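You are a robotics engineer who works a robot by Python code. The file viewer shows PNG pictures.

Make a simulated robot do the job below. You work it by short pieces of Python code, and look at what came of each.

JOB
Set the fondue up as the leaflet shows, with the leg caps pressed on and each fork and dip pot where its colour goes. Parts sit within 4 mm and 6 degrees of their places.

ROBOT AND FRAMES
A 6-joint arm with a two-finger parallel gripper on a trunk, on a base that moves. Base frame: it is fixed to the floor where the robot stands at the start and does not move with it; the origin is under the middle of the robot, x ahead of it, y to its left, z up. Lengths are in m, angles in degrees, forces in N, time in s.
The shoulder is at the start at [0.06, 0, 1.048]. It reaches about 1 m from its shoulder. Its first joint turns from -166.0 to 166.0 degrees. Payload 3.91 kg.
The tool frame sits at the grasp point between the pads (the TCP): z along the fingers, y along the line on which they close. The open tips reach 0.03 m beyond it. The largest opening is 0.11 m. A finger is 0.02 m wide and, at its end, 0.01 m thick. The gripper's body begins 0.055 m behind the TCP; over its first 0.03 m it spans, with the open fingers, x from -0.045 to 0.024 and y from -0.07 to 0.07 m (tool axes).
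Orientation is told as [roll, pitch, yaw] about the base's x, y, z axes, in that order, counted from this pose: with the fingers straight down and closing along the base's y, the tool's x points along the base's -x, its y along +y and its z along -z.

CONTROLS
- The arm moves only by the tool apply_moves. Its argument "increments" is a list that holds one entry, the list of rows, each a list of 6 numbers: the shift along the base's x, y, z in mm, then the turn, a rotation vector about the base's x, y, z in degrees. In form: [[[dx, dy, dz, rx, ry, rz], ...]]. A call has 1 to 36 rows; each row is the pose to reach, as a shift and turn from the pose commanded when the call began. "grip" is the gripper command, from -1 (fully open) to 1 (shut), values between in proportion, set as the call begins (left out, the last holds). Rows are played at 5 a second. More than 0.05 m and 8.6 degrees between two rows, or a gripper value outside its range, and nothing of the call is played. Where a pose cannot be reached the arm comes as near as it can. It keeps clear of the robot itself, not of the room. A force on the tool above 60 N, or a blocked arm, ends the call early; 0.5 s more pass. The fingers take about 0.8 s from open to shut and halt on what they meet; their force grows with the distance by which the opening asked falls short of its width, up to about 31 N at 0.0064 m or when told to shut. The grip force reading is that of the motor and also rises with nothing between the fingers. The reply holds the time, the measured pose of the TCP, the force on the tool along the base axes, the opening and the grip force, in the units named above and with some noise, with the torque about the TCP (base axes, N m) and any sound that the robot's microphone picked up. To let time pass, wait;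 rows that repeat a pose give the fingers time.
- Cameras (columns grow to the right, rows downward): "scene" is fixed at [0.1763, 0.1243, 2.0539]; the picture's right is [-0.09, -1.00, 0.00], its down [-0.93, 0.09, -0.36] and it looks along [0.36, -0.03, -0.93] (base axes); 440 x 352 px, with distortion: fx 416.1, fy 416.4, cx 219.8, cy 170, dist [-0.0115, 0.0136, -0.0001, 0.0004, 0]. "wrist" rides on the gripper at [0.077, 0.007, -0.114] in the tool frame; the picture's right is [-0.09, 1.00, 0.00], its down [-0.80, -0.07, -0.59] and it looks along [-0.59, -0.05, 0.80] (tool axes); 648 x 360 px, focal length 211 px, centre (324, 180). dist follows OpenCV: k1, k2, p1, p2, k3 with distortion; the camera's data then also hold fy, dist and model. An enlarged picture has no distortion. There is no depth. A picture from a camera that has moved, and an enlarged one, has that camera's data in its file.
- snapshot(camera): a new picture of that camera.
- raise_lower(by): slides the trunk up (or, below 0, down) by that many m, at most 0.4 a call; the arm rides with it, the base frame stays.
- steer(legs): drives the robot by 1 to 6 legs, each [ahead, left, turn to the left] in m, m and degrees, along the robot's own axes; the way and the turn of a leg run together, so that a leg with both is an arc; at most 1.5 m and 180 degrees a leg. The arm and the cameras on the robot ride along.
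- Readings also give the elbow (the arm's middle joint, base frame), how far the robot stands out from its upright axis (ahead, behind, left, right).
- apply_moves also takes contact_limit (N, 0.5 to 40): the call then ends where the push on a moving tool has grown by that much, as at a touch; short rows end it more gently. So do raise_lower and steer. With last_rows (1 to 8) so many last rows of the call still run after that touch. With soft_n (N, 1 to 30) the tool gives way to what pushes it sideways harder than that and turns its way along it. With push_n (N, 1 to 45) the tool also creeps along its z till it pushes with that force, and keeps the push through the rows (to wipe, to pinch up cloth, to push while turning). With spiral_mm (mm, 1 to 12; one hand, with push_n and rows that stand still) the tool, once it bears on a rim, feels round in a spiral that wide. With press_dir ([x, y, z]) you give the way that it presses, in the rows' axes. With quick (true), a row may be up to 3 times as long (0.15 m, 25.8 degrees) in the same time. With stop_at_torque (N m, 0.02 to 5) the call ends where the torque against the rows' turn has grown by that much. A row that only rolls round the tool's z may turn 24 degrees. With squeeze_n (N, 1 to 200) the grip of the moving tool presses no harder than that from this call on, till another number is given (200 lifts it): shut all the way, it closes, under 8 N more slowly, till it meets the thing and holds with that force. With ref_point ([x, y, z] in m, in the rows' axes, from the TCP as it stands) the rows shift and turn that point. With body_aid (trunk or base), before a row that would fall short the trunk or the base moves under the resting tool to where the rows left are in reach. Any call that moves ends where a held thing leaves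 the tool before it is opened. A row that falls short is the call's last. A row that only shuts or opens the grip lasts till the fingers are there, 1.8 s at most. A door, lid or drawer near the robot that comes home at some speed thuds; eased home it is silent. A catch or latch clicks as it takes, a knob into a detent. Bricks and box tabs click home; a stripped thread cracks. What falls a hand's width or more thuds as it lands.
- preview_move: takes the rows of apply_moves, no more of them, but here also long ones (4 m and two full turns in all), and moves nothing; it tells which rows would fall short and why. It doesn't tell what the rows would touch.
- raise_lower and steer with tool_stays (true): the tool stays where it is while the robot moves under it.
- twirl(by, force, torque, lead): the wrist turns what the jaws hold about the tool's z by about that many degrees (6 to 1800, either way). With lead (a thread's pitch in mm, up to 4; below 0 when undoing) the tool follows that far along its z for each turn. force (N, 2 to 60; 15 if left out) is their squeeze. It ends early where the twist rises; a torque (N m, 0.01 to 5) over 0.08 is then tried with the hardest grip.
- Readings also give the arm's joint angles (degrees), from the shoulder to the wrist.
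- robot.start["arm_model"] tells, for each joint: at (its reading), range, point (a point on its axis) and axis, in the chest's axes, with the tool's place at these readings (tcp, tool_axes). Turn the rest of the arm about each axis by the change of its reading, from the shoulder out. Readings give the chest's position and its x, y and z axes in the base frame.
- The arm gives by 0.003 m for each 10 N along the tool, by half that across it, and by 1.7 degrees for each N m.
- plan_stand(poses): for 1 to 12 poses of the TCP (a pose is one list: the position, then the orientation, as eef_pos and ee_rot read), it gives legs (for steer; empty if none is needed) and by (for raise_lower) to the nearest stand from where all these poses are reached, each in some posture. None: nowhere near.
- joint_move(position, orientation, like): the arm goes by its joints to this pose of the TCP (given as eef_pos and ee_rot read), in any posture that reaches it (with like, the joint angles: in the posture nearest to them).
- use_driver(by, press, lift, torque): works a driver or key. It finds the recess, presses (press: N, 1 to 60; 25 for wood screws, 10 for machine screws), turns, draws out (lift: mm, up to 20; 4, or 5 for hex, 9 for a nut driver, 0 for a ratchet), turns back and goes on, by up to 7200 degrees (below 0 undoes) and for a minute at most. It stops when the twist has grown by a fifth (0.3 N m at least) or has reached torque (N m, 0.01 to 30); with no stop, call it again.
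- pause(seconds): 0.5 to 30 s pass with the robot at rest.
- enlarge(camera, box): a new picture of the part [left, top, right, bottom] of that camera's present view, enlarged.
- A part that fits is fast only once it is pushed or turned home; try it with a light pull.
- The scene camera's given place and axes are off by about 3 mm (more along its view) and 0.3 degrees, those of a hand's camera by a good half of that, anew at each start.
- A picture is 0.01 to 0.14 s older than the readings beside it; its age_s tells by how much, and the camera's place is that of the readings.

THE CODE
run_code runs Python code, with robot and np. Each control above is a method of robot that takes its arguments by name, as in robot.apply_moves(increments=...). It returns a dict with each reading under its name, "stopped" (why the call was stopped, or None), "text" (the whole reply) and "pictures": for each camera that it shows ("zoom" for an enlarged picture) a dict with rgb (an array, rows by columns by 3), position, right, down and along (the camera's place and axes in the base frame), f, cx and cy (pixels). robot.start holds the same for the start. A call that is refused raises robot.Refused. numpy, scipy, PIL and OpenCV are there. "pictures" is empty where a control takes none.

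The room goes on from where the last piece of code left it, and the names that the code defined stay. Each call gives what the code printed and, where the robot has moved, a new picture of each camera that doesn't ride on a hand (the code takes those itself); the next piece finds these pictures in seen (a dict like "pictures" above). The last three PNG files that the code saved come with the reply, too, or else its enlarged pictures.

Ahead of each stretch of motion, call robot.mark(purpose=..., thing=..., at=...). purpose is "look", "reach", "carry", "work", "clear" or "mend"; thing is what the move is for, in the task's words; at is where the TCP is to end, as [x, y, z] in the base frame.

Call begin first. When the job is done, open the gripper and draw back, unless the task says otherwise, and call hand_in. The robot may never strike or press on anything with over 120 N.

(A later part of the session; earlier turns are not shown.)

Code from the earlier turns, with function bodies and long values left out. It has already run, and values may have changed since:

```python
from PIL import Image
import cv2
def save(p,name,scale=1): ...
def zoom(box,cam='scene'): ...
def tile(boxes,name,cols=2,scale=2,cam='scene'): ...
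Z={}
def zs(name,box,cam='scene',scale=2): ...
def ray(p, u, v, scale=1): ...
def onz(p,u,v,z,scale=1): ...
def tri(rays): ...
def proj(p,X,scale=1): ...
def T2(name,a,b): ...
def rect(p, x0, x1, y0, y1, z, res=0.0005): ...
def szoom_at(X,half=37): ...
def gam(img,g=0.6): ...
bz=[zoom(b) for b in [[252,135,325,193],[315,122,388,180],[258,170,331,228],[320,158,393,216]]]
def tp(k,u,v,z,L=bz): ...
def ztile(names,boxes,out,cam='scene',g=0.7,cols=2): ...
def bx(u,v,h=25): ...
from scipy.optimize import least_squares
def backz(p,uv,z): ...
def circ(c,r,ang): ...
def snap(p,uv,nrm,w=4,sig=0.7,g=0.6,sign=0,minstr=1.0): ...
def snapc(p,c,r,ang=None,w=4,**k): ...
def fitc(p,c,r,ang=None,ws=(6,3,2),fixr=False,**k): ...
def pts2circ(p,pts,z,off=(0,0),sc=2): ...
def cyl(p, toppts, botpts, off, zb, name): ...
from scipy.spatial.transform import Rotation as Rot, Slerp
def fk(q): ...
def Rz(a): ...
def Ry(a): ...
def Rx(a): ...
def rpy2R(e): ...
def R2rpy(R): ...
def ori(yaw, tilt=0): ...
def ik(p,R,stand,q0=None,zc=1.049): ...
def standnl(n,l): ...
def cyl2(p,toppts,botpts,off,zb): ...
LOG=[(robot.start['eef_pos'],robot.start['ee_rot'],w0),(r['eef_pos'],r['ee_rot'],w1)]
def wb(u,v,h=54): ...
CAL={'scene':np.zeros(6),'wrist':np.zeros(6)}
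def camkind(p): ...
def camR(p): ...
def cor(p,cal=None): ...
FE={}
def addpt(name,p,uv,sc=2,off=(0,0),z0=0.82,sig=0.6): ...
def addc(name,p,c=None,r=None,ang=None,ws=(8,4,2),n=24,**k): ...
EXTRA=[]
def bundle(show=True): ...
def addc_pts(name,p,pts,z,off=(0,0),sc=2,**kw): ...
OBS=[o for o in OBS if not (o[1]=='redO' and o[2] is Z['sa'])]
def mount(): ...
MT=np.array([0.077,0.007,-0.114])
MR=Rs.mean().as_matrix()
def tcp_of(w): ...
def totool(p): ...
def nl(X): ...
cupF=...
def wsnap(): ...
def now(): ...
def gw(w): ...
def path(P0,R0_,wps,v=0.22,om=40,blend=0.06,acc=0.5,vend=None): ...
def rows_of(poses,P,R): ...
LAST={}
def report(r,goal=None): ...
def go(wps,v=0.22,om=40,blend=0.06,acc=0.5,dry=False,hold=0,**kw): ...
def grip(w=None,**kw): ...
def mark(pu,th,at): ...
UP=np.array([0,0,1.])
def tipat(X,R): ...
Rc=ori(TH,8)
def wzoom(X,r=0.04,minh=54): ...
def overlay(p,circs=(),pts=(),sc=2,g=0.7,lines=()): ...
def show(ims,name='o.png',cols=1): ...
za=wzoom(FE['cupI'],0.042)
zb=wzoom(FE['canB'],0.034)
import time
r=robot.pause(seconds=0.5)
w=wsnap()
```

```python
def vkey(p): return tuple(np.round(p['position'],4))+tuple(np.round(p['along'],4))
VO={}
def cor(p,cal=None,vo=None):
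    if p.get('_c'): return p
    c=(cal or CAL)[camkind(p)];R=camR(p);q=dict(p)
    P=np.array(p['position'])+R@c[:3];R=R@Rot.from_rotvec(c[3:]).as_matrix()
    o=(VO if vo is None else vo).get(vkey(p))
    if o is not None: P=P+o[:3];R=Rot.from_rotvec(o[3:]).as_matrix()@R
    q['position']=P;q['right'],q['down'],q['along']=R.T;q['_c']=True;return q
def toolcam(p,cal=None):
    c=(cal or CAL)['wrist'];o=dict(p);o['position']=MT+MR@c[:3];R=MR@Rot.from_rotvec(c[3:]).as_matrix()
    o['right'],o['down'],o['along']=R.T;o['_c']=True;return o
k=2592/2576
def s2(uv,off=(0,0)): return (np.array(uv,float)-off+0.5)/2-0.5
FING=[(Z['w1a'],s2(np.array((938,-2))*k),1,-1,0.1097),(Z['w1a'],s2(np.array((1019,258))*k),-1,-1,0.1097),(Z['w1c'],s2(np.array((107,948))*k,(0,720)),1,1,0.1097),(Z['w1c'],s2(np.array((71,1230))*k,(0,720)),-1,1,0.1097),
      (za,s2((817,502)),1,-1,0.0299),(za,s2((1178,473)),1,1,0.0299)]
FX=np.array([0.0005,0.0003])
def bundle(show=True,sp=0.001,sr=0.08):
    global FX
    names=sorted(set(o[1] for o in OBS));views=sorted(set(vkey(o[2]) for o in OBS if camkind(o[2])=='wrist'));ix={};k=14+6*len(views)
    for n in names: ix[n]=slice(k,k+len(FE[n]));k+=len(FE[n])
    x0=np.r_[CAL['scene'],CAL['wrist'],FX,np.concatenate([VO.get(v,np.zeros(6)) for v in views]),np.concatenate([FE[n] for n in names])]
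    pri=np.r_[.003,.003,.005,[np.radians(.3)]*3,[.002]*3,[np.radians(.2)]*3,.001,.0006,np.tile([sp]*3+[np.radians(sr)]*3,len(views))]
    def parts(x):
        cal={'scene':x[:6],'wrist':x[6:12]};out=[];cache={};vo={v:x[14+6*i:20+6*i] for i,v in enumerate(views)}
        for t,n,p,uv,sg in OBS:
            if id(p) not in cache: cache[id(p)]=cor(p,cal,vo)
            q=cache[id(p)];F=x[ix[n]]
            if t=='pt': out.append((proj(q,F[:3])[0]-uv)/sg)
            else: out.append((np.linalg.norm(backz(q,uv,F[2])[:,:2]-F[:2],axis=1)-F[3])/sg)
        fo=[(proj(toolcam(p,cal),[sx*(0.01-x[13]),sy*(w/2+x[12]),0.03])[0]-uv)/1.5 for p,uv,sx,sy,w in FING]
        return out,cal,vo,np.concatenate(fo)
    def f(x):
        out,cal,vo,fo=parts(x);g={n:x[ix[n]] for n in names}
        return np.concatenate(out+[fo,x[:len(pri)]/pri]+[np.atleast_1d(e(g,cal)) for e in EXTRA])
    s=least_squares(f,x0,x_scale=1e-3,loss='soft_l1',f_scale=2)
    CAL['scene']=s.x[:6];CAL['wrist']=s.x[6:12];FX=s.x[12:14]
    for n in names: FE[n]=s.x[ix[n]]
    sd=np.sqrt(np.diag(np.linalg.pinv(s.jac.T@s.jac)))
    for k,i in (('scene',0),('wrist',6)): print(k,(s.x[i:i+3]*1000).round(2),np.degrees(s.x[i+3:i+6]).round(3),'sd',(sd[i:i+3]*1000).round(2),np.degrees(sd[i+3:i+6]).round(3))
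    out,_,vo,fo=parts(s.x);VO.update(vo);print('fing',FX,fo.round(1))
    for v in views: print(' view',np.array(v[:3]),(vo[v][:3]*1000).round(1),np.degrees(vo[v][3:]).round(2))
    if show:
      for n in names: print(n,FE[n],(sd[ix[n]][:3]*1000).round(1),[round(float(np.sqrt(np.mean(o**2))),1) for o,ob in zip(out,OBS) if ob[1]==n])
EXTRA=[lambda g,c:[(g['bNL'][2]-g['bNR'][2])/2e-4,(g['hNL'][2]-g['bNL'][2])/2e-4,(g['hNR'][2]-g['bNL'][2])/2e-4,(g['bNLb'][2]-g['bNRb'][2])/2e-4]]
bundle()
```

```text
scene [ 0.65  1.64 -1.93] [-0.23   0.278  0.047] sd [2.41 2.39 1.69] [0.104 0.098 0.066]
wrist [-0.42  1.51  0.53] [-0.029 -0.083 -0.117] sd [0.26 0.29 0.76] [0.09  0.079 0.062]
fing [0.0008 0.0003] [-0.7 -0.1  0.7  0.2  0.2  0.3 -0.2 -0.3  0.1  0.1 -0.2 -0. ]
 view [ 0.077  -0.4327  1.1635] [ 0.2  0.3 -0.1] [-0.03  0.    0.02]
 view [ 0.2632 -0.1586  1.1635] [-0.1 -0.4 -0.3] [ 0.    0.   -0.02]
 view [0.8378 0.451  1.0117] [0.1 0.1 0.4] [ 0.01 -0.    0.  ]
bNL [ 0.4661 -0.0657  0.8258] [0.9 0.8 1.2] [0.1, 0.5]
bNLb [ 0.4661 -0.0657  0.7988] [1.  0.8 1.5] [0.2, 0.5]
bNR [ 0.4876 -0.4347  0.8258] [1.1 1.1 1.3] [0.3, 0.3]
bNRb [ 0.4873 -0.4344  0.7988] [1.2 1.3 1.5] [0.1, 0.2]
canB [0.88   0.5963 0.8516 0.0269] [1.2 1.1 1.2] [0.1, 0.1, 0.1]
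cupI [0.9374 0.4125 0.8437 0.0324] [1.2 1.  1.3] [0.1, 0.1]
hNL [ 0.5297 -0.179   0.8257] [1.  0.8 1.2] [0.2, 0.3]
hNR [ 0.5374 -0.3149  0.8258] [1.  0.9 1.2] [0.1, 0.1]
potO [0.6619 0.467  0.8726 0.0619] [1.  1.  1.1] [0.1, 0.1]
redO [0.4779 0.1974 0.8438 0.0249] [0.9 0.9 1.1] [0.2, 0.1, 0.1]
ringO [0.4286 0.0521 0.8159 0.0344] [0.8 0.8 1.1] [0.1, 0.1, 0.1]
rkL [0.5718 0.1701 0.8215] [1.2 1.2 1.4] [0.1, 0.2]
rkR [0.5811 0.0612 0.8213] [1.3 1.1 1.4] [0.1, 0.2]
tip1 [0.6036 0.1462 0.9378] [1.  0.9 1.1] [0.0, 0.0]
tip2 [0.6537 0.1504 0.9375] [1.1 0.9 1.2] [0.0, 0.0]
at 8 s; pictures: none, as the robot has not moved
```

```python
G=tipat(FE['cupI'][:3]+Rc[:,1]*0.0332-UP*0.022,Rc)
mark('reach','burner cup',G)
go([(G,Rc)],v=0.1)
grip(None,squeeze_n=25)
save(LAST['w'],'w.png',2)
```

```text
t=9.7 tcp=[0.9298 0.4449 0.8525] rpy=[-0.18 -8.25  5.66] F=[0.1, 0.0, 0.4] M=[0.02, 0.0, 0.0] w=0.0299 gf=0.0 q=[-13.7, 71.8, 0.0, 39.2, -2.3, 61.0, 14.3] err=[-0.3 -0.3  1.1] [-0.16 -0.26  0.25]
  STOP: None | ["joints allow a turn about the tool's z of: [150.0, -180.0]"]
t=10.8 tcp=[0.9303 0.4434 0.8529] rpy=[ 0.18 -8.14  5.6 ] F=[0.0, 0.1, 0.7] M=[-0.02, 0.04, 0.01] w=0.0037 gf=25.2 q=[-13.5, 71.7, 0.0, 39.1, -1.8, 61.1, 13.9]
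  STOP: None | ['mean force: [0.19, -0.09, -0.1]', "joints allow a turn about the tool's z of: [150.0, -180.0]"]
at 11 s; pictures: scene, w.png
```

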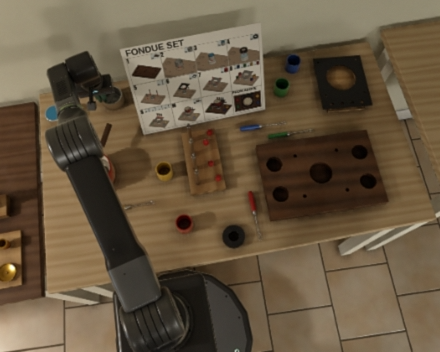

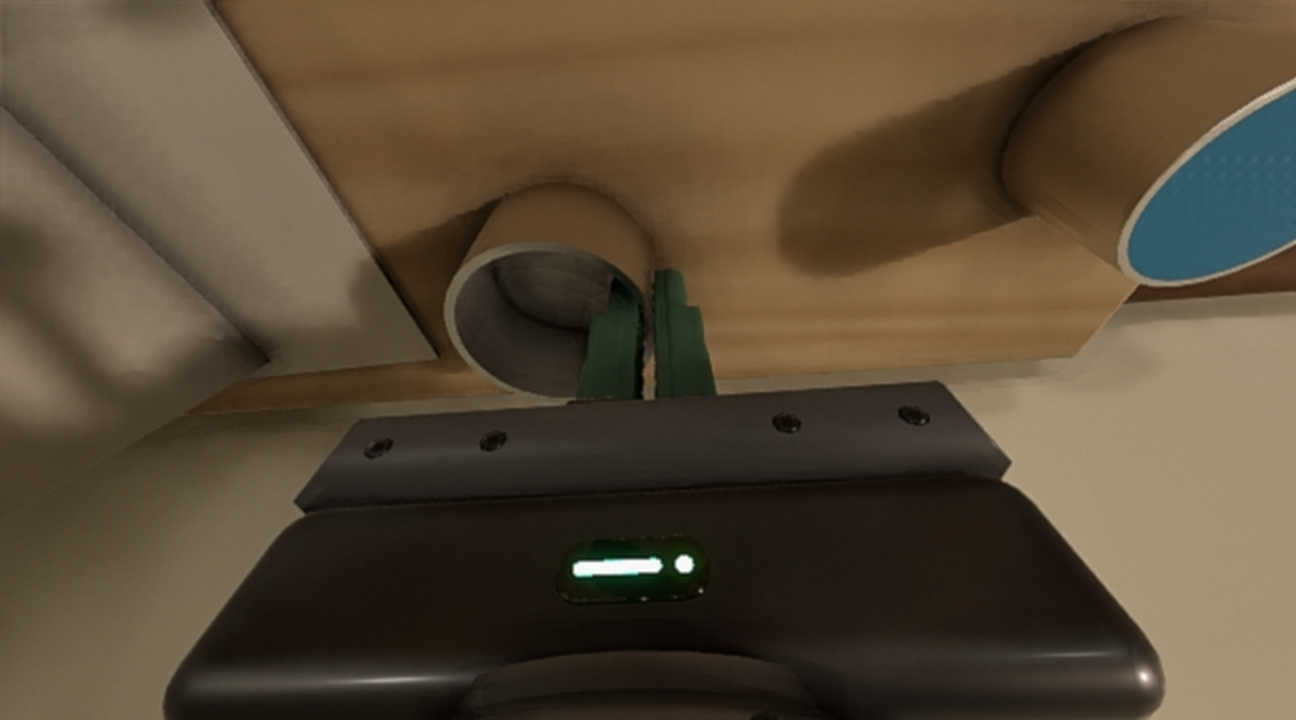

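```python
zc=wzoom(FE['cupI'],0.045)
cc,rr,res,e=fitc(cor(zc),FE['cupI'][:3],FE['cupI'][3],ang=np.arange(150,400,4.),ws=(10,4,2));print(cc,rr,res)
P,R=now();cup_t=R.T@(cc-P);cup_n=R.T@UP;print(cup_t,cup_n)
# board model from the scene pictures
ZB=FE['hNL'][2]
def tpc(k,u,v,z): return onz(cor(bz[k]),u-(k%2)*880,v-(k//2)*702,z,2)
hs=dict(lFL=(0,519.5,253),lFR=(1,1136.5,339),lNL=(2,561.5,1016.5),lNR=(3,1208.5,1084.5),dFL=(0,268,353.5),dFR=(1,1415.5,361.5),dNL=(2,273,991),dNR=(3,1458.5,980))
HB={n:tpc(*a,ZB) for n,a in hs.items()}
BC=np.mean(list(HB.values()),0);ex=HB['dFR']-HB['dFL']+HB['dNR']-HB['dNL'];ex/=np.linalg.norm(ex);BY=np.degrees(np.arctan2(ex[0],-ex[1]))
print(BC,BY);
def B(f,l,z=0): return BC+Rz(BY)@np.array([f,l,z])   # f: away from the robot, l: to the left
for n,X in HB.items(): print(n,Rz(-BY)@(X-BC))
zz=zoom(bx(321,173,30));c,r_,res,e=fitc(cor(zz),BC,0.0365,ws=(4,2,1.5));print(c,2*r_,res)
for n,k in (('dFL',0),('dNR',3),('lFL',0),('lNR',3)): print(n,fitc(cor(bz[k]),HB[n],0.0265 if n[0]=='d' else 0.0063,ws=(3,2,1.5))[:3])
show([overlay(zc,[np.r_[cc,rr]]),overlay(zz,[np.r_[c,r_]])])
```

```text
[0.9381 0.4118 0.8437] 0.033679969377931766 0.2681470090785676
[-0.0034 -0.0322  0.0097] [-0.1416  0.0031 -0.9899]
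[ 0.6015 -0.2431  0.8257] 3.322150677331221
lFL [ 0.068   0.0681 -0.    ]
lFR [ 0.068 -0.068 -0.   ]
lNL [-0.0679  0.0682 -0.    ]
lNR [-0.0681 -0.068  -0.    ]
dFL [ 0.05  0.14 -0.  ]
dFR [ 0.0502 -0.1403 -0.    ]
dNL [-0.0499  0.1401 -0.    ]
dNR [-0.0502 -0.14    0.    ]
[ 0.6014 -0.243   0.8257] 0.07225187776498893 0.10795667937560718
dFL (array([ 0.6433, -0.1003,  0.8257]), np.float64(0.02587610542319516), 0.08100242835159394)
dNR (array([ 0.5595, -0.3859,  0.8257]), np.float64(0.02590849831440683), 0.1021000379830845)
lFL (array([ 0.6655, -0.1711,  0.8257]), np.float64(0.006167949949097811), 0.04781837953312566)
lNR (array([ 0.5374, -0.315 ,  0.8257]), np.float64(0.006194836403942824), 0.02493089558314567)
at 11 s; pictures: o.png
```

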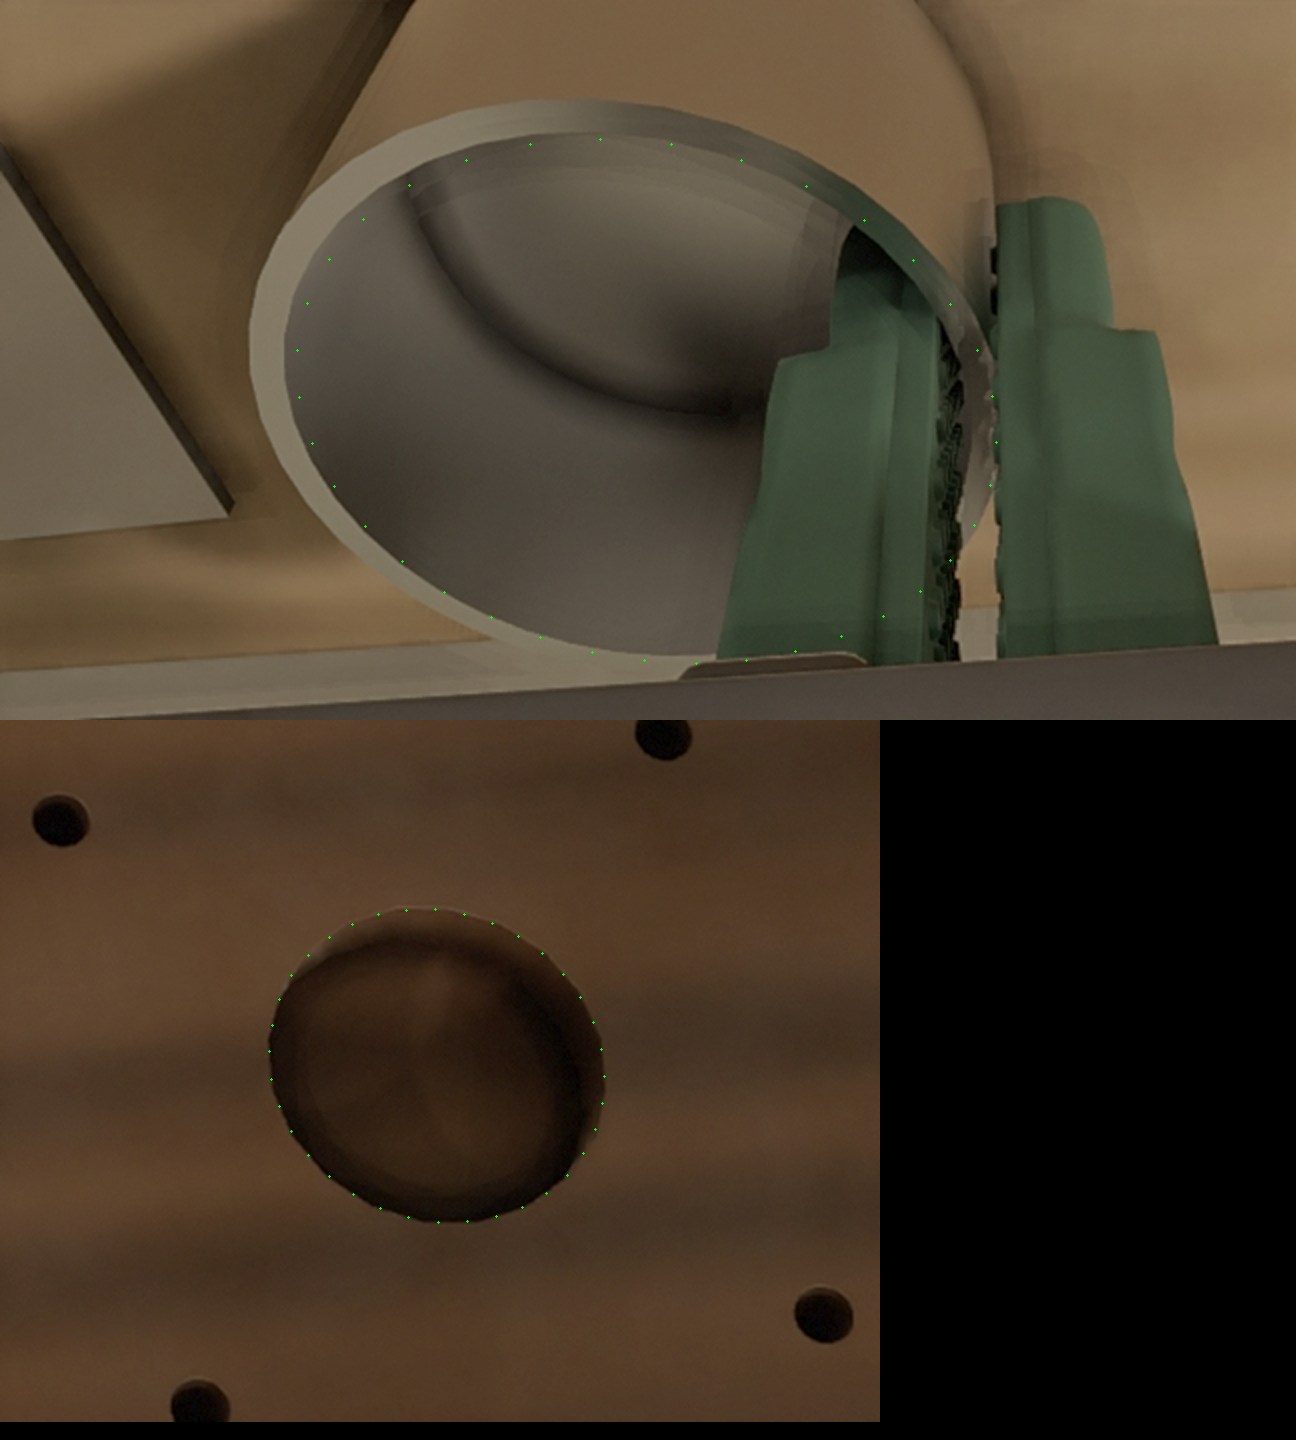

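```python
cc,rr=pts2circ(cor(zc),[(284,350),(340,220),(560,132),(800,185),(420,580),(600,651)],FE['cupI'][2]);cc,rr,res,e=fitc(cor(zc),cc,rr,ang=np.arange(150,400,4.),ws=(3,2));print(cc,rr,res)
P,R=now();cup_t=R.T@(cc-P);print(cup_t)
Rp=Rz(-35)@R
Hp=B(0,0,0.045+0.018)-Rp@cup_t
mark('carry','burner cup',Hp-UP*0.036)
wps=[(P+[-0.01,0,0.10],None,0.05),([0.70,0.36,1.04],Rz(-5)@R,0.12),(Hp+[0,0.12,0.13],Rp,0.1),(Hp+[0,0,0.04],Rp,0.04),(Hp,Rp)]
ps=path(P,R,wps)
for p,_ in ps[::2]: print(nl(p),end=' ')
go(wps)
save(LAST['w'],'w.png',2)
```

```text
[0.9372 0.4105 0.8437] 0.03333553617852402 0.052344854448112266
[-0.0023 -0.0334  0.0095]
[0.9668 0.3543 0.8629] [0.9551 0.3536 0.9325] [0.8937 0.3376 0.9775] [0.8152 0.3146 1.0074] [0.7522 0.2741 1.0281] [0.7093 0.2106 1.0368] [0.6833 0.1282 1.0355] [0.659  0.0437 1.0332] [ 0.6347 -0.0407  1.0309] [ 0.612  -0.1238  1.0239] [ 0.5988 -0.1992  0.9901] [ 0.5928 -0.2614  0.9341] [ 0.5921 -0.2689  0.8979] t=16.8 tcp=[ 0.6142 -0.2123  0.8983] rpy=[ -0.06  -8.29 -29.08] F=[-0.9, 0.1, -0.8] M=[0.01, -0.06, -0.01] w=0.0036 gf=24.4 q=[49.7, 54.7, 0.0, 66.9, 2.7, 50.4, -17.0] err=[-0.5 -0.1  0.4] [-0.28 -0.02  0.28]
  STOP: None | ["joints allow a turn about the tool's z of: [190.0, -150.0]"]
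at 17 s; pictures: scene, w.png
```

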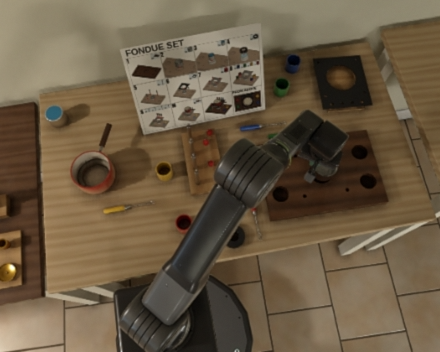

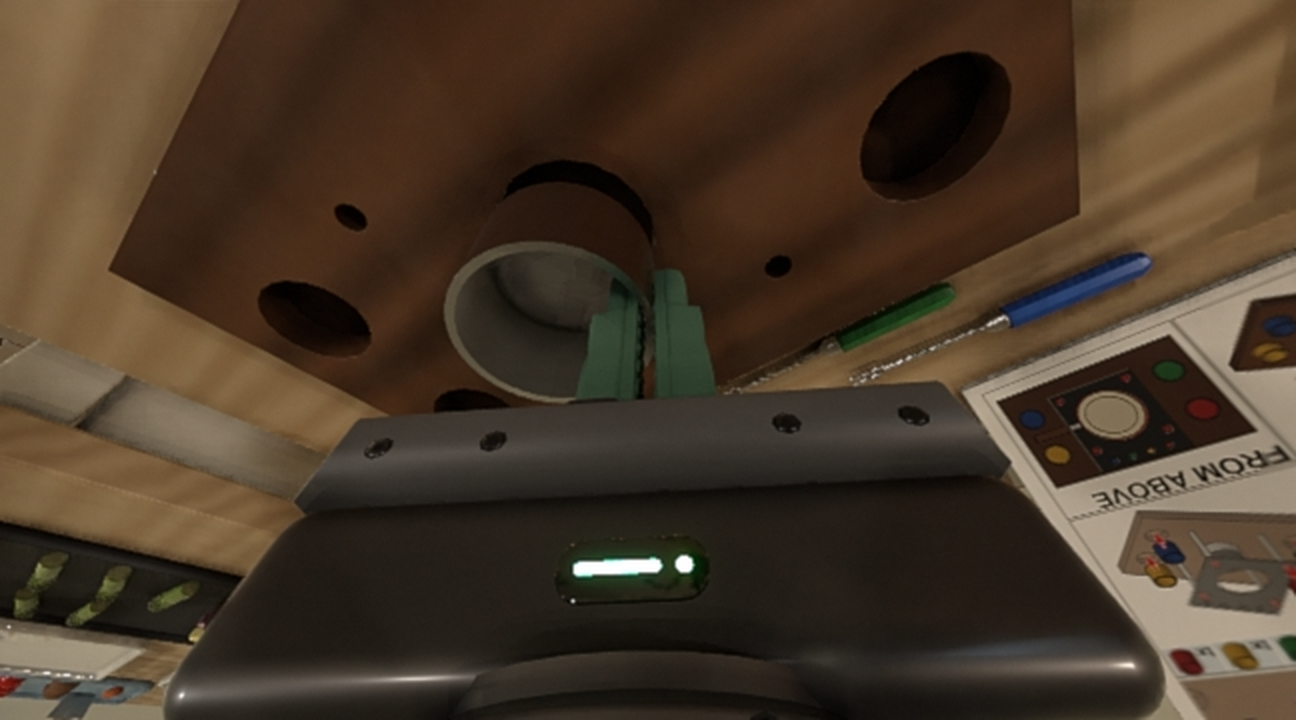

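```python
HOLES=dict(lFL=(.068,.068,.0062),lFR=(.068,-.068,.0062),lNL=(-.068,.068,.0062),lNR=(-.068,-.068,.0062),dFL=(.05,.14,.026),dFR=(.05,-.14,.026),dNL=(-.05,.14,.026),dNR=(-.05,-.14,.026),ctr=(0,0,.0362))
def frame(n):
    n=np.array(n,float)/np.linalg.norm(n);a=np.array([1.,0,0])-n[0]*n;a/=np.linalg.norm(a);return np.array([a,np.cross(n,a),n]).T
def incam(p,Rf,o=np.zeros(3)):
    q=dict(cor(p));q['position']=Rf.T@(q['position']-o)
    for k in ['right','down','along']: q[k]=Rf.T@q[k]
    return q
def fitcyl(items,c,n=UP,ws=(8,4,2),tilt=True,free=(),sigt=None):
    """items: list of [pic,dz,r,angles]; fits centre c (dz=0), axis n; free: list of (item index, 'r'|'dz')"""
    c=np.array(c,float);n=np.array(n,float);items=[list(i) for i in items];n0=n.copy()
    for w in ws:
        F=frame(n);E=[snapc(incam(p,F,c),[0,0,dz],r,ang,w) for p,dz,r,ang in items]
        def un(x):
            it=[list(i) for i in items]
            for (k,what),v in zip(free,x[5:]): it[k][2 if what=='r' else 1]=v
            return it
        def f(x):
            F=frame([x[3],x[4],1.]);o=[]
            for (p,dz,r,ang),e in zip(un(x),E):
                o.append((np.linalg.norm(backz(incam(p,F,x[:3]),e,dz)[:,:2],axis=1)-r)*1000)
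            sg=(sigt or 0.1) if tilt else 1e-5
            return np.concatenate(o+[(x[3:5]-n0[:2]/n0[2])/sg*0.1])
        x0=np.r_[c,n[:2]/n[2],[items[k][2 if what=='r' else 1] for k,what in free]]
        s=least_squares(f,x0,x_scale=1e-3,loss='cauchy',f_scale=0.15 if w<5 else 0.5)
        c=s.x[:3];n=np.array([s.x[3],s.x[4],1.]);n/=np.linalg.norm(n);items=un(s.x)
    print('cyl',c,'tilt',np.degrees(n[:2]).round(2),'res',np.median(np.abs(s.fun)).round(3),[len(e) for e in E],(s.x[5:]*1000).round(2))
    return c,n,items
def cylpts(c,n,items):
    F=frame(n);return np.vstack([c+circ([0,0,dz],r,np.arange(0,360,8.) if ang is None else ang[::2])@F.T for p,dz,r,ang in items])
def dots(p,X,sc=2,g=0.7):
    im=cv2.resize(gam(p['rgb'],g),None,fx=sc,fy=sc,interpolation=cv2.INTER_CUBIC)
    for u,v in proj(cor(p),X,sc):
        if abs(u)<1e4 and abs(v)<1e4: cv2.circle(im,(int(round(u)),int(round(v))),1,(0,255,0),-1)
    return im
def boardfit(names,angs={},ws=(10,5,2)):
    """board pose (centre, yaw) as the wrist camera sees it now"""
    x=np.r_[BC,BY];pics={n:wzoom(B(*HOLES[n][:2]),HOLES[n][2]*1.25) for n in names};cp={n:cor(pics[n]) for n in names}
    def pos(x,n): return x[:3]+Rz(x[3])@np.array([*HOLES[n][:2],0])
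    for w in ws:
        E={n:snapc(cp[n],pos(x,n),HOLES[n][2],angs.get(n),w) for n in names}
        f=lambda x:np.concatenate([(np.linalg.norm((backz(cp[n],E[n],x[2])-pos(x,n))[:,:2],axis=1)-HOLES[n][2])*1000 for n in names])
        s=least_squares(f,x,x_scale=[1e-3,1e-3,1e-3,0.5],loss='cauchy',f_scale=0.2 if w<6 else 0.6);x=s.x
    print('board',x,'d',((x[:3]-BC)*1000).round(2),round(x[3]-BY,2),'res',np.median(np.abs(s.fun)).round(3))
    ims=[overlay(pics[n],[np.r_[pos(x,n),HOLES[n][2]]],sc=1) for n in names]
    return x,pics,ims
xb,pics,ims=boardfit(['lNR','lFL','dFL','dNR'])
P,R=now();c0=P+R@cup_t
zc=wzoom(c0-UP*0.02,0.05)
A=lambda a,b:np.arange(a,b,3.)
c,n,it=fitcyl([[zc,0,0.0324,A(110,350)],[zc,0,0.0355,A(110,350)],[zc,-0.045,0.0355,A(95,200)]],c0+UP*0.002,ws=(10,5,3,2),free=[(0,'r'),(2,'dz')])
show(ims,'o2.png',2);show([dots(zc,cylpts(c,n,it))])
```

```text
board [ 0.6011 -0.2428  0.8261  3.2586] d [-0.41  0.3   0.37] -0.06 res 0.082
cyl [ 0.5999 -0.2424  0.8909] tilt [-0.7   0.66] res 0.031 [59, 57, 35] [ 32.42 -43.93]
at 17 s; pictures: o2.png, o.png
```

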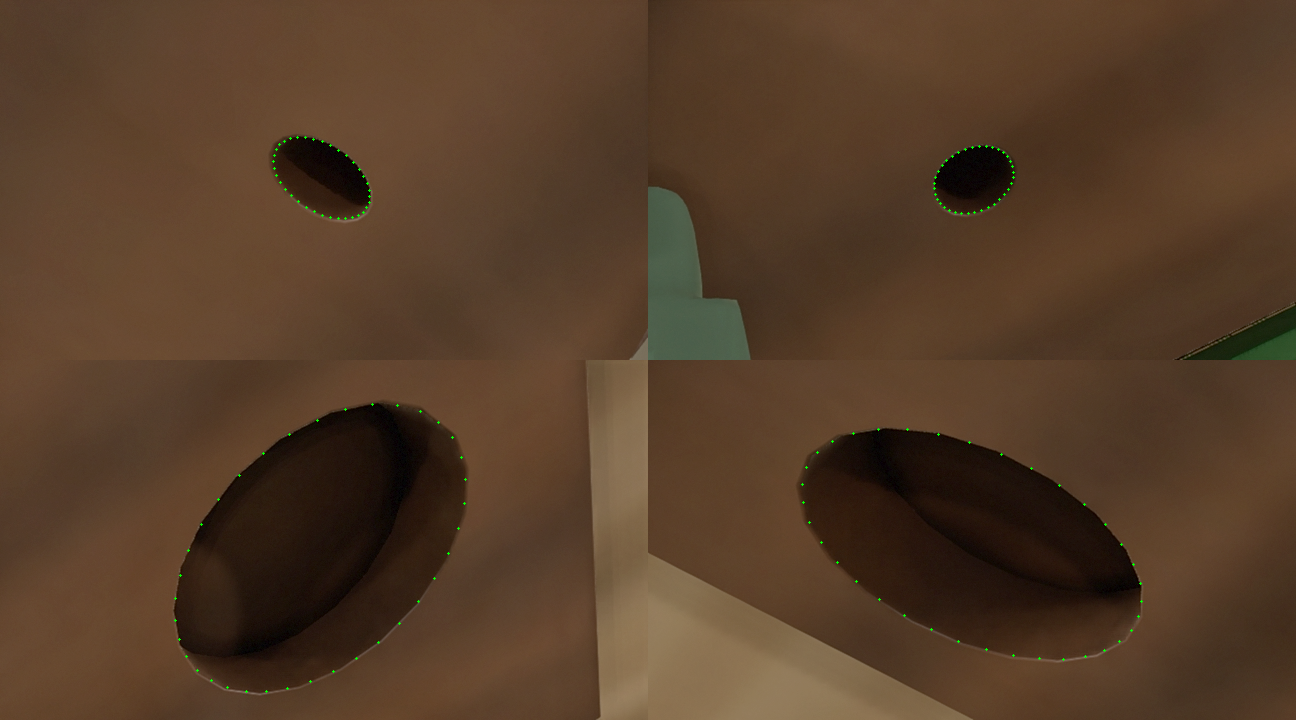

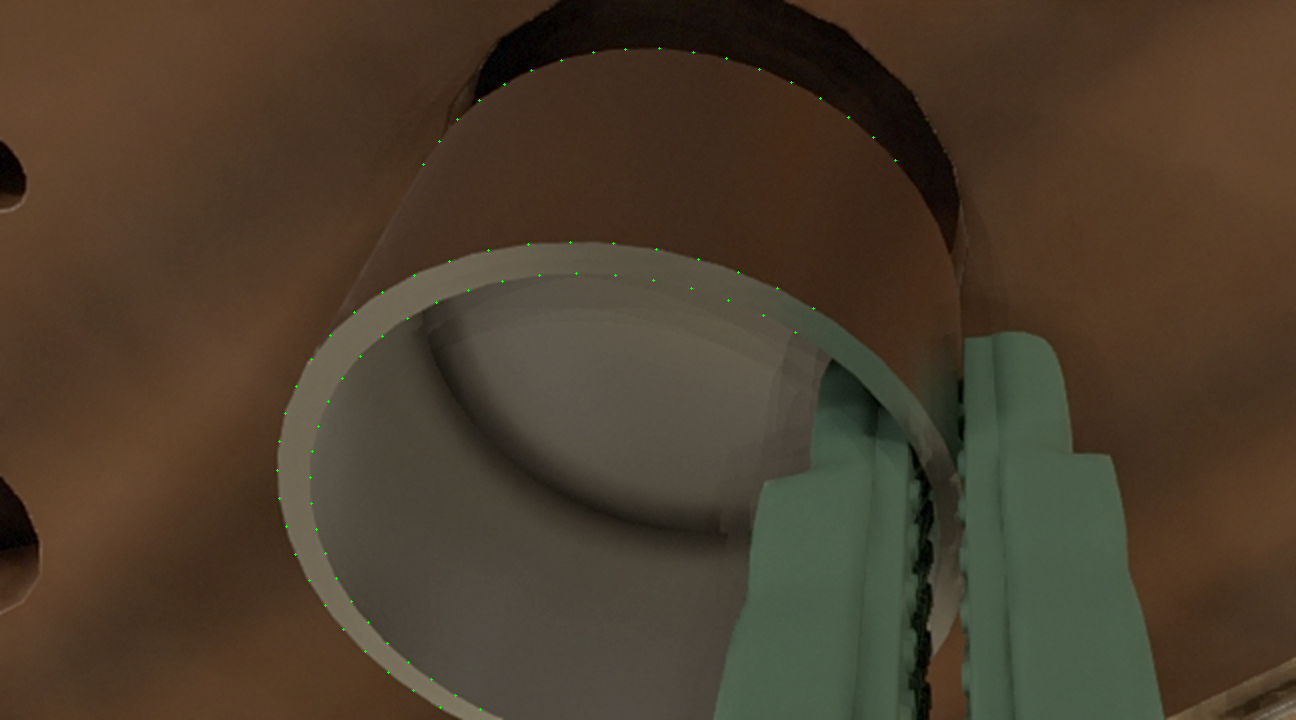

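```python
pp=cor(pics['dFL']);ctr=xb[:3]+Rz(xb[3])@np.array([.05,.14,0])
for dz in [0.018,0.02,0.022]:
    print(dz,np.linalg.norm((backz(pp,np.array([[230,657-360],[330,620-360],[400,520-360],[410,470-360]]),ctr[2]-dz)-ctr)[:,:2],axis=1))
BC=xb[:3].copy();BY=(BY+xb[3])/2
def level(n): 
    a=np.cross(n,UP);return Rot.from_rotvec(a).as_matrix()
def place_pose(c,n,target,yaw=0):
    # tool pose that brings the held thing's point c (axis n) upright to target
    P,R=now();D=Rz(yaw)@level(n);return np.array(target)+D@(P-c),D@R
bot=c-0.044*n
P1,R1=place_pose(bot,n,B(0,0,0.008));P2,_=place_pose(bot,n,B(0,0,-0.024))
mark('carry','burner cup',P2+UP*0.004)
go([(P1,R1,0.004),(P2,R1)],v=0.04,contact_limit=4)
P,R=now();print('sunk',P2[2]+0.024-P[2])
```

```text
0.018 [0.0257 0.0271 0.0261 0.026 ]
0.02 [0.0265 0.0287 0.0274 0.027 ]
0.022 [0.0275 0.0302 0.0288 0.0281]
t=18.6 tcp=[ 0.614  -0.2125  0.8754] rpy=[  0.49  -7.22 -29.58] F=[0.0, 0.2, -1.7] M=[0.06, -0.03, 0.01] w=0.0036 gf=24.8 q=[49.8, 57.1, 0.0, 66.2, 3.0, 49.7, -16.9] err=[-1.5  0.4 21.8] [ 0.33 -0.03 -0.43]
  STOP: stopped in row 4: the force on the tool changed by as much as was asked; the commanded pose now lies on the row's line, as far along as the tool got | ["joints allow a turn about the tool's z of: [190.0, -150.0]", "stopped in row 4: the force on the tool changed by as much as was asked; the commanded pose now lies on the row's line, as far along as the tool got"]
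sunk 0.002216940479010332
at 19 s; pictures: scene
```

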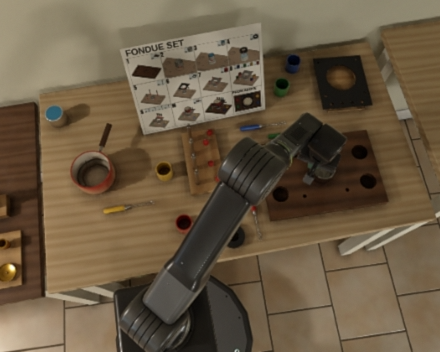

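```python
P,R=now()
cup_t=LOG[-2][2];Pp,Rp_=tcp_of(cup_t);cup_t=Rp_.T@(c-Pp);cup_n=Rp_.T@n
xb,pics,ims=boardfit(['lNR','lFL','dNR'])
c0=P+R@cup_t;zc=wzoom(c0-UP*0.025,0.052)
c,n,it=fitcyl([[zc,0,0.0324,A(110,350)],[zc,0,0.0355,A(110,350)]],c0,R@cup_n,ws=(10,5,3,2))
print('pred',c0,'bottom-recess',(c-0.044*n-xb[:3])*1000)
show([dots(zc,np.vstack([cylpts(c,n,it),circ(xb[:3],0.0362,A(90,220))]))])
```

```text
board [ 0.6002 -0.2428  0.826   3.1299] d [-0.85  0.02 -0.08] -0.16 res 0.07
cyl [ 0.5995 -0.2427  0.8672] tilt [ 0.18 -0.1 ] res 0.026 [57, 56] []
pred [ 0.5994 -0.2423  0.8677] bottom-recess [-0.8504  0.1941 -2.8077]
at 19 s; pictures: o.png
```

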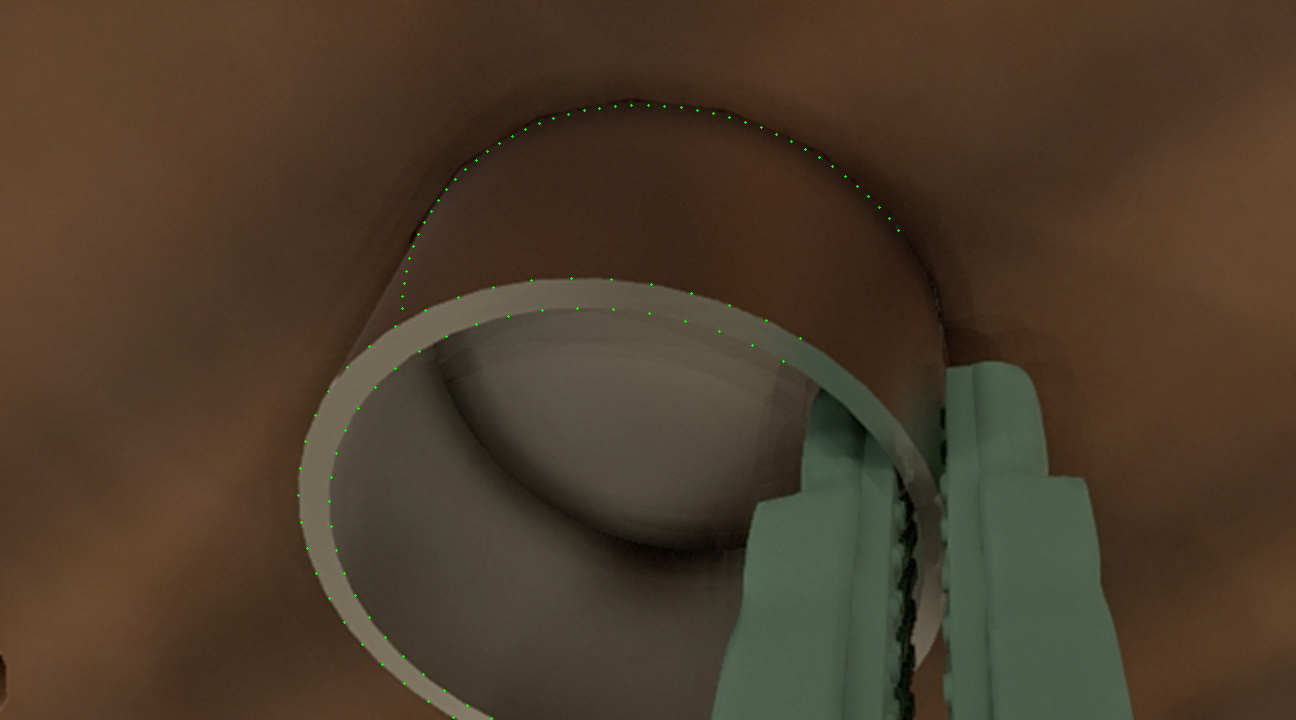

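```python
P,R=now()
go([(P+[0.0007,0,-0.019],R)],v=0.03,contact_limit=6)
print('rim z',(LAST['P']+LAST['R']@cup_t))
```

```text
t=19.7 tcp=[ 0.6161 -0.213   0.8599] rpy=[  0.32  -7.48 -29.4 ] F=[-1.0, -1.1, 4.4] M=[0.02, 0.04, 0.0] w=0.0036 gf=24.9 q=[49.7, 58.7, 0.0, 66.3, 2.9, 47.9, -16.7] err=[ 1.4 -0.5  3.4] [-0.27 -0.14  0.16]
  STOP: None | ["joints allow a turn about the tool's z of: [190.0, -150.0]"]
rim z [ 0.6016 -0.2429  0.8522]
at 20 s; pictures: scene
```

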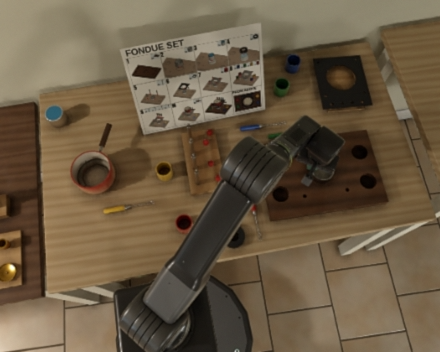

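```python
def go(wps,v=0.22,om=40,blend=0.06,acc=0.5,dry=False,hold=0,pre=0,**kw):
    P,R=now();poses=[(P,R)]*pre+path(P,R,wps,v,om,blend,acc);poses+= [poses[-1]]*hold;rows=rows_of(poses,P,R)
    for i in range(pre): rows[i]=[0.]*6
    if dry:
        print(len(rows),robot.preview_move(increments=[rows[:36]])['text']);return poses
    assert len(rows)<=36,len(rows)
    return report(robot.apply_moves(increments=[rows],**kw),poses[-1])
def report(r,goal=None):
    w=wsnap();LOG.append((r['eef_pos'],r['ee_rot'],w));P,R=tcp_of(w);LAST.update(r=r,w=w,P=P,R=R)
    s=f"t={r['time_s']} tcp={P.round(4)} rpy={R2rpy(R).round(2)} F={r['ft_force']} M={r['moment']} w={r['width']} gf={r['grasp_force']} q={r['joint angles']}"
    if goal is not None: s+=f" err={((P-goal[0])*1000).round(1)} {np.degrees(Rot.from_matrix(R@goal[1].T).as_rotvec()).round(2)}"
    print(s)
    known=('time_s','eef_pos','ee_rot','ft_force','moment','width','grasp_force','joint angles','elbow','trunk travel','robot x','stands out','chest ','joints allow')
    ex=[l for l in r['text'].split('\n') if not l.startswith(known)]
    if r['stopped'] or ex: print('  >>',ex if ex else r['stopped'])
    return r
P,R=now()
mark('clear','burner cup',P+UP*0.03)
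go([(P+UP*0.0,R)],grip=gw(0.076)) if False else grip(0.076)
Rk=ori(-10);canP=FE['canB'][:3].copy();G=tipat(canP-UP*0.0095,Rk);Hh=G+UP*0.04
mark('reach','fuel can',G)
wps=[(P+UP*0.10,None,0.06),([0.66,0.06,1.02],ori(-20,3),0.1),([0.78,0.45,1.0],Rk,0.12),(Hh+UP*0.03,Rk,0.03),(Hh,Rk)]
go(wps)
save(LAST['w'],'w.png',2)
```

```text
t=21.3 tcp=[ 0.6169 -0.2129  0.8598] rpy=[  0.3   -7.23 -29.54] F=[-0.7, -0.1, -0.2] M=[0.02, 0.01, 0.0] w=0.0756 gf=0.2 q=[49.7, 58.7, 0.0, 66.1, 2.9, 48.2, -16.8]
  >> ['mean force: [-0.07, -0.06, 0.2]']
t=27.6 tcp=[0.8806 0.5972 0.911 ] rpy=[-0.    0.01 -9.98] F=[-1.0, -0.1, 0.0] M=[0.0, 0.01, -0.01] w=0.0756 gf=0.1 q=[-25.3, 73.0, 0.0, 25.8, 0.1, 81.2, 40.5] err=[ 0.6  0.9 -1.1] [-0.    0.01  0.02]
at 28 s; pictures: scene, w.png
```

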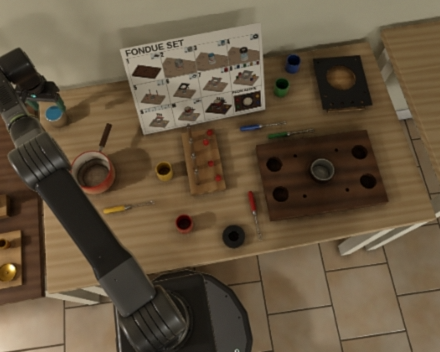

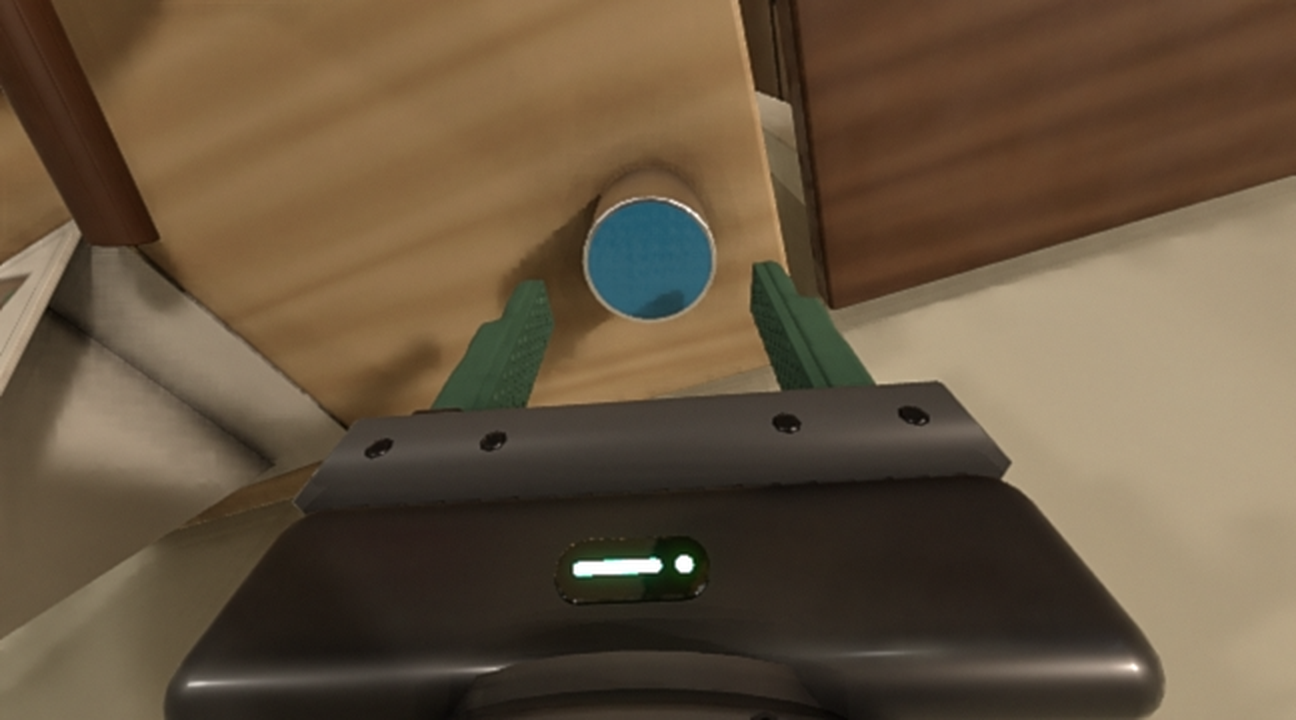

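```python
zk=wzoom(FE['canB'][:3]-UP*0.01,0.045)
c,n,it=fitcyl([[zk,0,0.0269,None],[zk,-0.052,0.029,A(120,220)]],FE['canB'][:3],tilt=False,ws=(10,5,2),free=[(1,'dz')])
show([dots(zk,cylpts(c,n,it))])
addc('canB',zk,ws=(8,4,2))
for nme in ['lNR','lFL','dNR']: pass
bundle(False);print(FE['canB'])
```

```text
cyl [0.8773 0.5976 0.8597] tilt [-0. -0.] res 0.147 [75, 33] [-38.45]
canB [0.8807 0.5967 0.8516] 56.42 0.13 24
scene [ 1.61  1.95 -2.81] [-0.214  0.208  0.017] sd [2.46 2.43 1.62] [0.107 0.099 0.061]
wrist [-0.7   1.43  0.57] [-0.057  0.011 -0.112] sd [0.26 0.3  0.75] [0.093 0.077 0.061]
fing [0.0007 0.0003] [-0.7 -0.2  0.6  0.1  0.2  0.3 -0.3 -0.3  0.2  0.  -0.1 -0. ]
 view [ 0.077  -0.4327  1.1635] [ 0.2  0.4 -0. ] [-0.03 -0.    0.03]
 view [ 0.2632 -0.1586  1.1635] [-0.3 -0.3  0.3] [-0.   -0.01 -0.01]
 view [0.806  0.6174 1.025 ] [ 1.2 -0.6 -5.2] [-0.01  0.   -0.  ]
 view [0.8378 0.451  1.0117] [-0.8  0.7  2.3] [0.04 0.   0.02]
[0.8789 0.5969 0.8538 0.0269]
at 28 s; pictures: o.png
```

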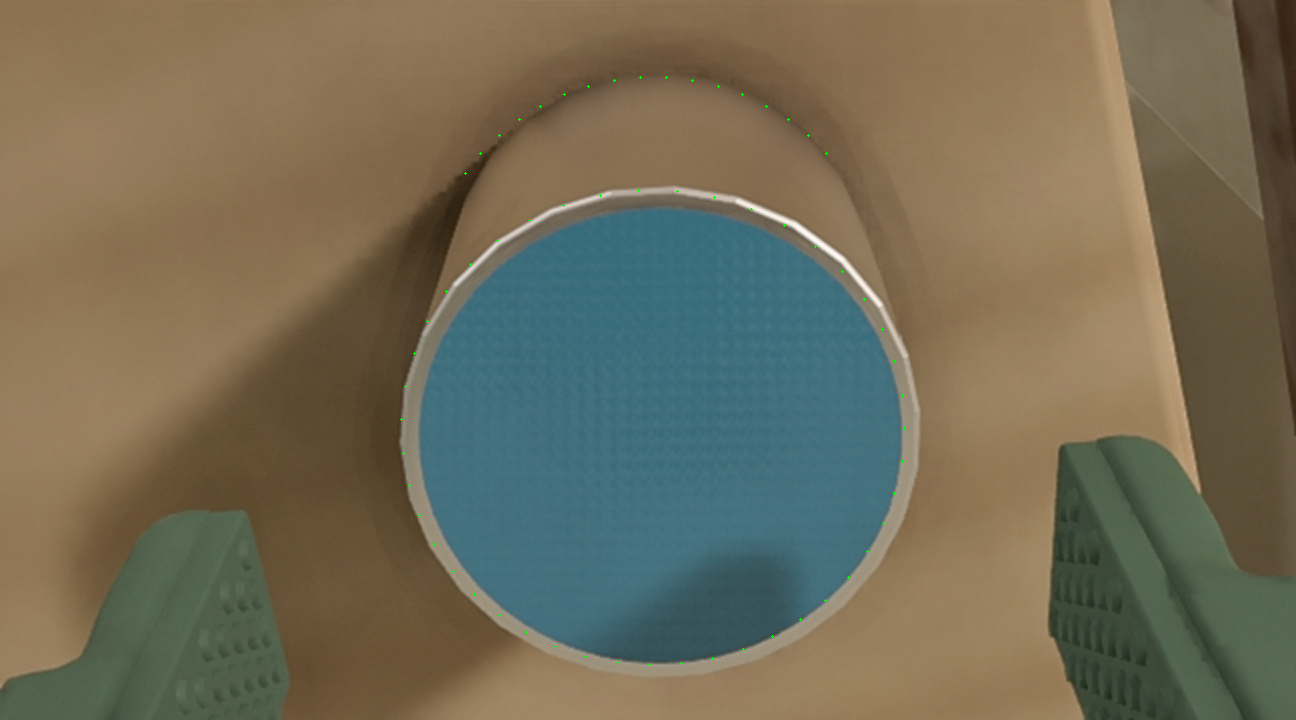

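```python
OBS.pop();VO.clear()
def feat(p,wts,off=128,k=1.5):
    q=dict(p);f=np.clip(off+k*(p['rgb'].astype(float)@np.array(wts,float)),0,255);q['rgb']=np.repeat(f[...,None],3,2);return q
addc_pts('canB',feat(zk,[-1,0,1]),[(419,430),(660,208),(903,435),(660,662)],0.8516)
# the board views over the cup also go into the fit
bundle(False);print(FE['canB'])
ck=FE['canB'][:3].copy()
print(fitc(cor(zk),ck-UP*0.001,0.029,ang=np.r_[A(0,100),A(260,360)],ws=(3,2))[:3])
Q=[backz(cor(zk),s2([(655,74),(560,94),(750,92)]),z) for z in (0.797,0.799,0.801)];print([np.linalg.norm((q-ck)[:,:2],axis=1) for q in Q])
```

```text
canB [0.8818 0.5972 0.8516] 54.44 0.02 24
scene [ 0.99  1.62 -2.82] [-0.212  0.248  0.061] sd [2.41 2.39 1.56] [0.104 0.096 0.059]
wrist [-0.49  1.46  0.64] [-0.042 -0.062 -0.099] sd [0.25 0.29 0.76] [0.09  0.074 0.059]
fing [0.0007 0.0003] [-0.7 -0.1  0.7  0.2  0.2  0.2 -0.2 -0.4  0.2  0.1 -0.3 -0. ]
 view [ 0.077  -0.4327  1.1635] [ 0.1  0.3 -0.1] [-0.03  0.    0.02]
 view [ 0.2632 -0.1586  1.1635] [-0.1 -0.3 -0. ] [ 0.   -0.01 -0.02]
 view [0.806  0.6174 1.025 ] [-0.4 -0.4 -1. ] [-0.    0.02 -0.  ]
 view [0.8378 0.451  1.0117] [0.6 0.6 1.1] [ 0.02 -0.02 -0.  ]
[0.8806 0.597  0.8522 0.0269]
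(array([0.881 , 0.5968, 0.8512]), np.float64(0.029072929617345564), 0.04678439796566326)
[array([0.028 , 0.0286, 0.0283]), array([0.0284, 0.029 , 0.0287]), array([0.0288, 0.0293, 0.0291])]
at 28 s; pictures: none, as the robot has not moved
```

```python
G=tipat(np.array([0.8811,0.5970,0.852-0.0098]),Rk)
mark('reach','fuel can',G)
go([(G,Rk)],v=0.1)
grip(None,squeeze_n=25)
zk=wzoom(ck-UP*0.01,0.045);fk_=feat(zk,[-1,0,1])
c,n,it=fitcyl([[fk_,0,0.027,None]],ck,ws=(14,5,2),tilt=False)
P,R=now();can_t=R.T@(c-P);print(can_t)
```

```text
t=28.6 tcp=[0.8809 0.5952 0.8702] rpy=[ 0.03  0.09 -9.86] F=[0.0, 0.0, 0.3] M=[-0.05, -0.03, 0.03] w=0.0756 gf=0.1 q=[-25.3, 75.6, 0.0, 26.8, 0.1, 77.6, 40.5] err=[-0.2 -1.8 -2. ] [0.05 0.08 0.14]
t=30.0 tcp=[0.8823 0.5944 0.8717] rpy=[-0.24 -0.09 -9.83] F=[-0.4, 0.3, 0.4] M=[0.02, 0.01, -0.01] w=0.0568 gf=24.1 q=[-25.3, 75.5, 0.0, 27.0, -0.1, 77.5, 40.6]
  >> ['mean force: [-0.03, -0.13, 0.13]']
cyl [0.8819 0.5941 0.8533] tilt [-0.  0.] res 0.023 [90] []
[ 0.0003 -0.0002  0.0183]
at 30 s; pictures: scene, 137_zoom.png
```

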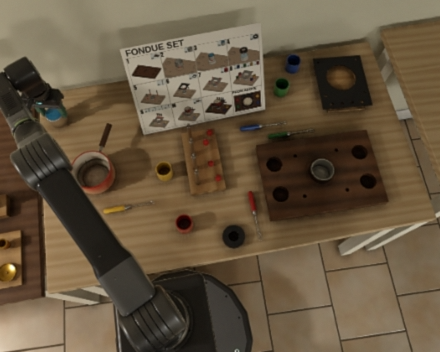

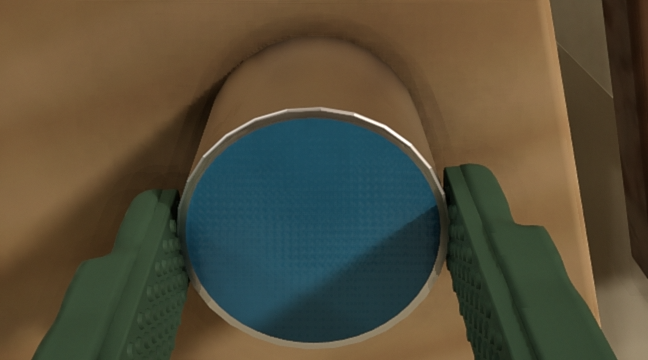

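```python
P,R=now();Rp=ori(-25)
Hp=B(0,0,0.026+0.012+0.053)-Rp@can_t
mark('carry','fuel can',Hp-UP*0.052)
wps=[(P+[-0.005,-0.003,0.10],None,0.06),([0.74,0.42,1.04],None,0.12),(Hp+[0.01,0.14,0.11],Rp,0.1),(Hp+[0,0,0.03],Rp,0.04),(Hp,Rp)]
go(wps)
P,R=now();c0=P+R@can_t
zk=wzoom(c0-UP*0.035,0.055)
c,n,it=fitcyl([[feat(zk,[-1,0,1]),0,0.027,None]],c0,ws=(14,5,2),sigt=0.05)
xb,pics,ims=boardfit(['lNR','lFL','dNR','dFL'])
show([dots(zk,np.vstack([cylpts(c,n,it),circ(c-0.053*n,0.029,A(90,220)),circ(xb[:3]+UP*0.026,0.0355,A(60,250))]))])
```

```text
t=36.6 tcp=[ 0.6007 -0.2408  0.9351] rpy=[  0.01   0.19 -24.86] F=[-0.1, 0.2, -1.0] M=[0.01, 0.01, -0.02] w=0.0568 gf=24.4 q=[51.8, 56.3, 0.0, 56.8, 0.0, 67.1, -21.6] err=[-0.8  1.9 -0.3] [0.09 0.17 0.14]
cyl [ 0.6004 -0.2409  0.9166] tilt [-0.02 -0.16] res 0.02 [84] []
board [ 0.603  -0.2435  0.8272  3.2999] d [ 1.86 -0.63  1.15] 0.01 res 0.09
at 37 s; pictures: scene, o.png
```

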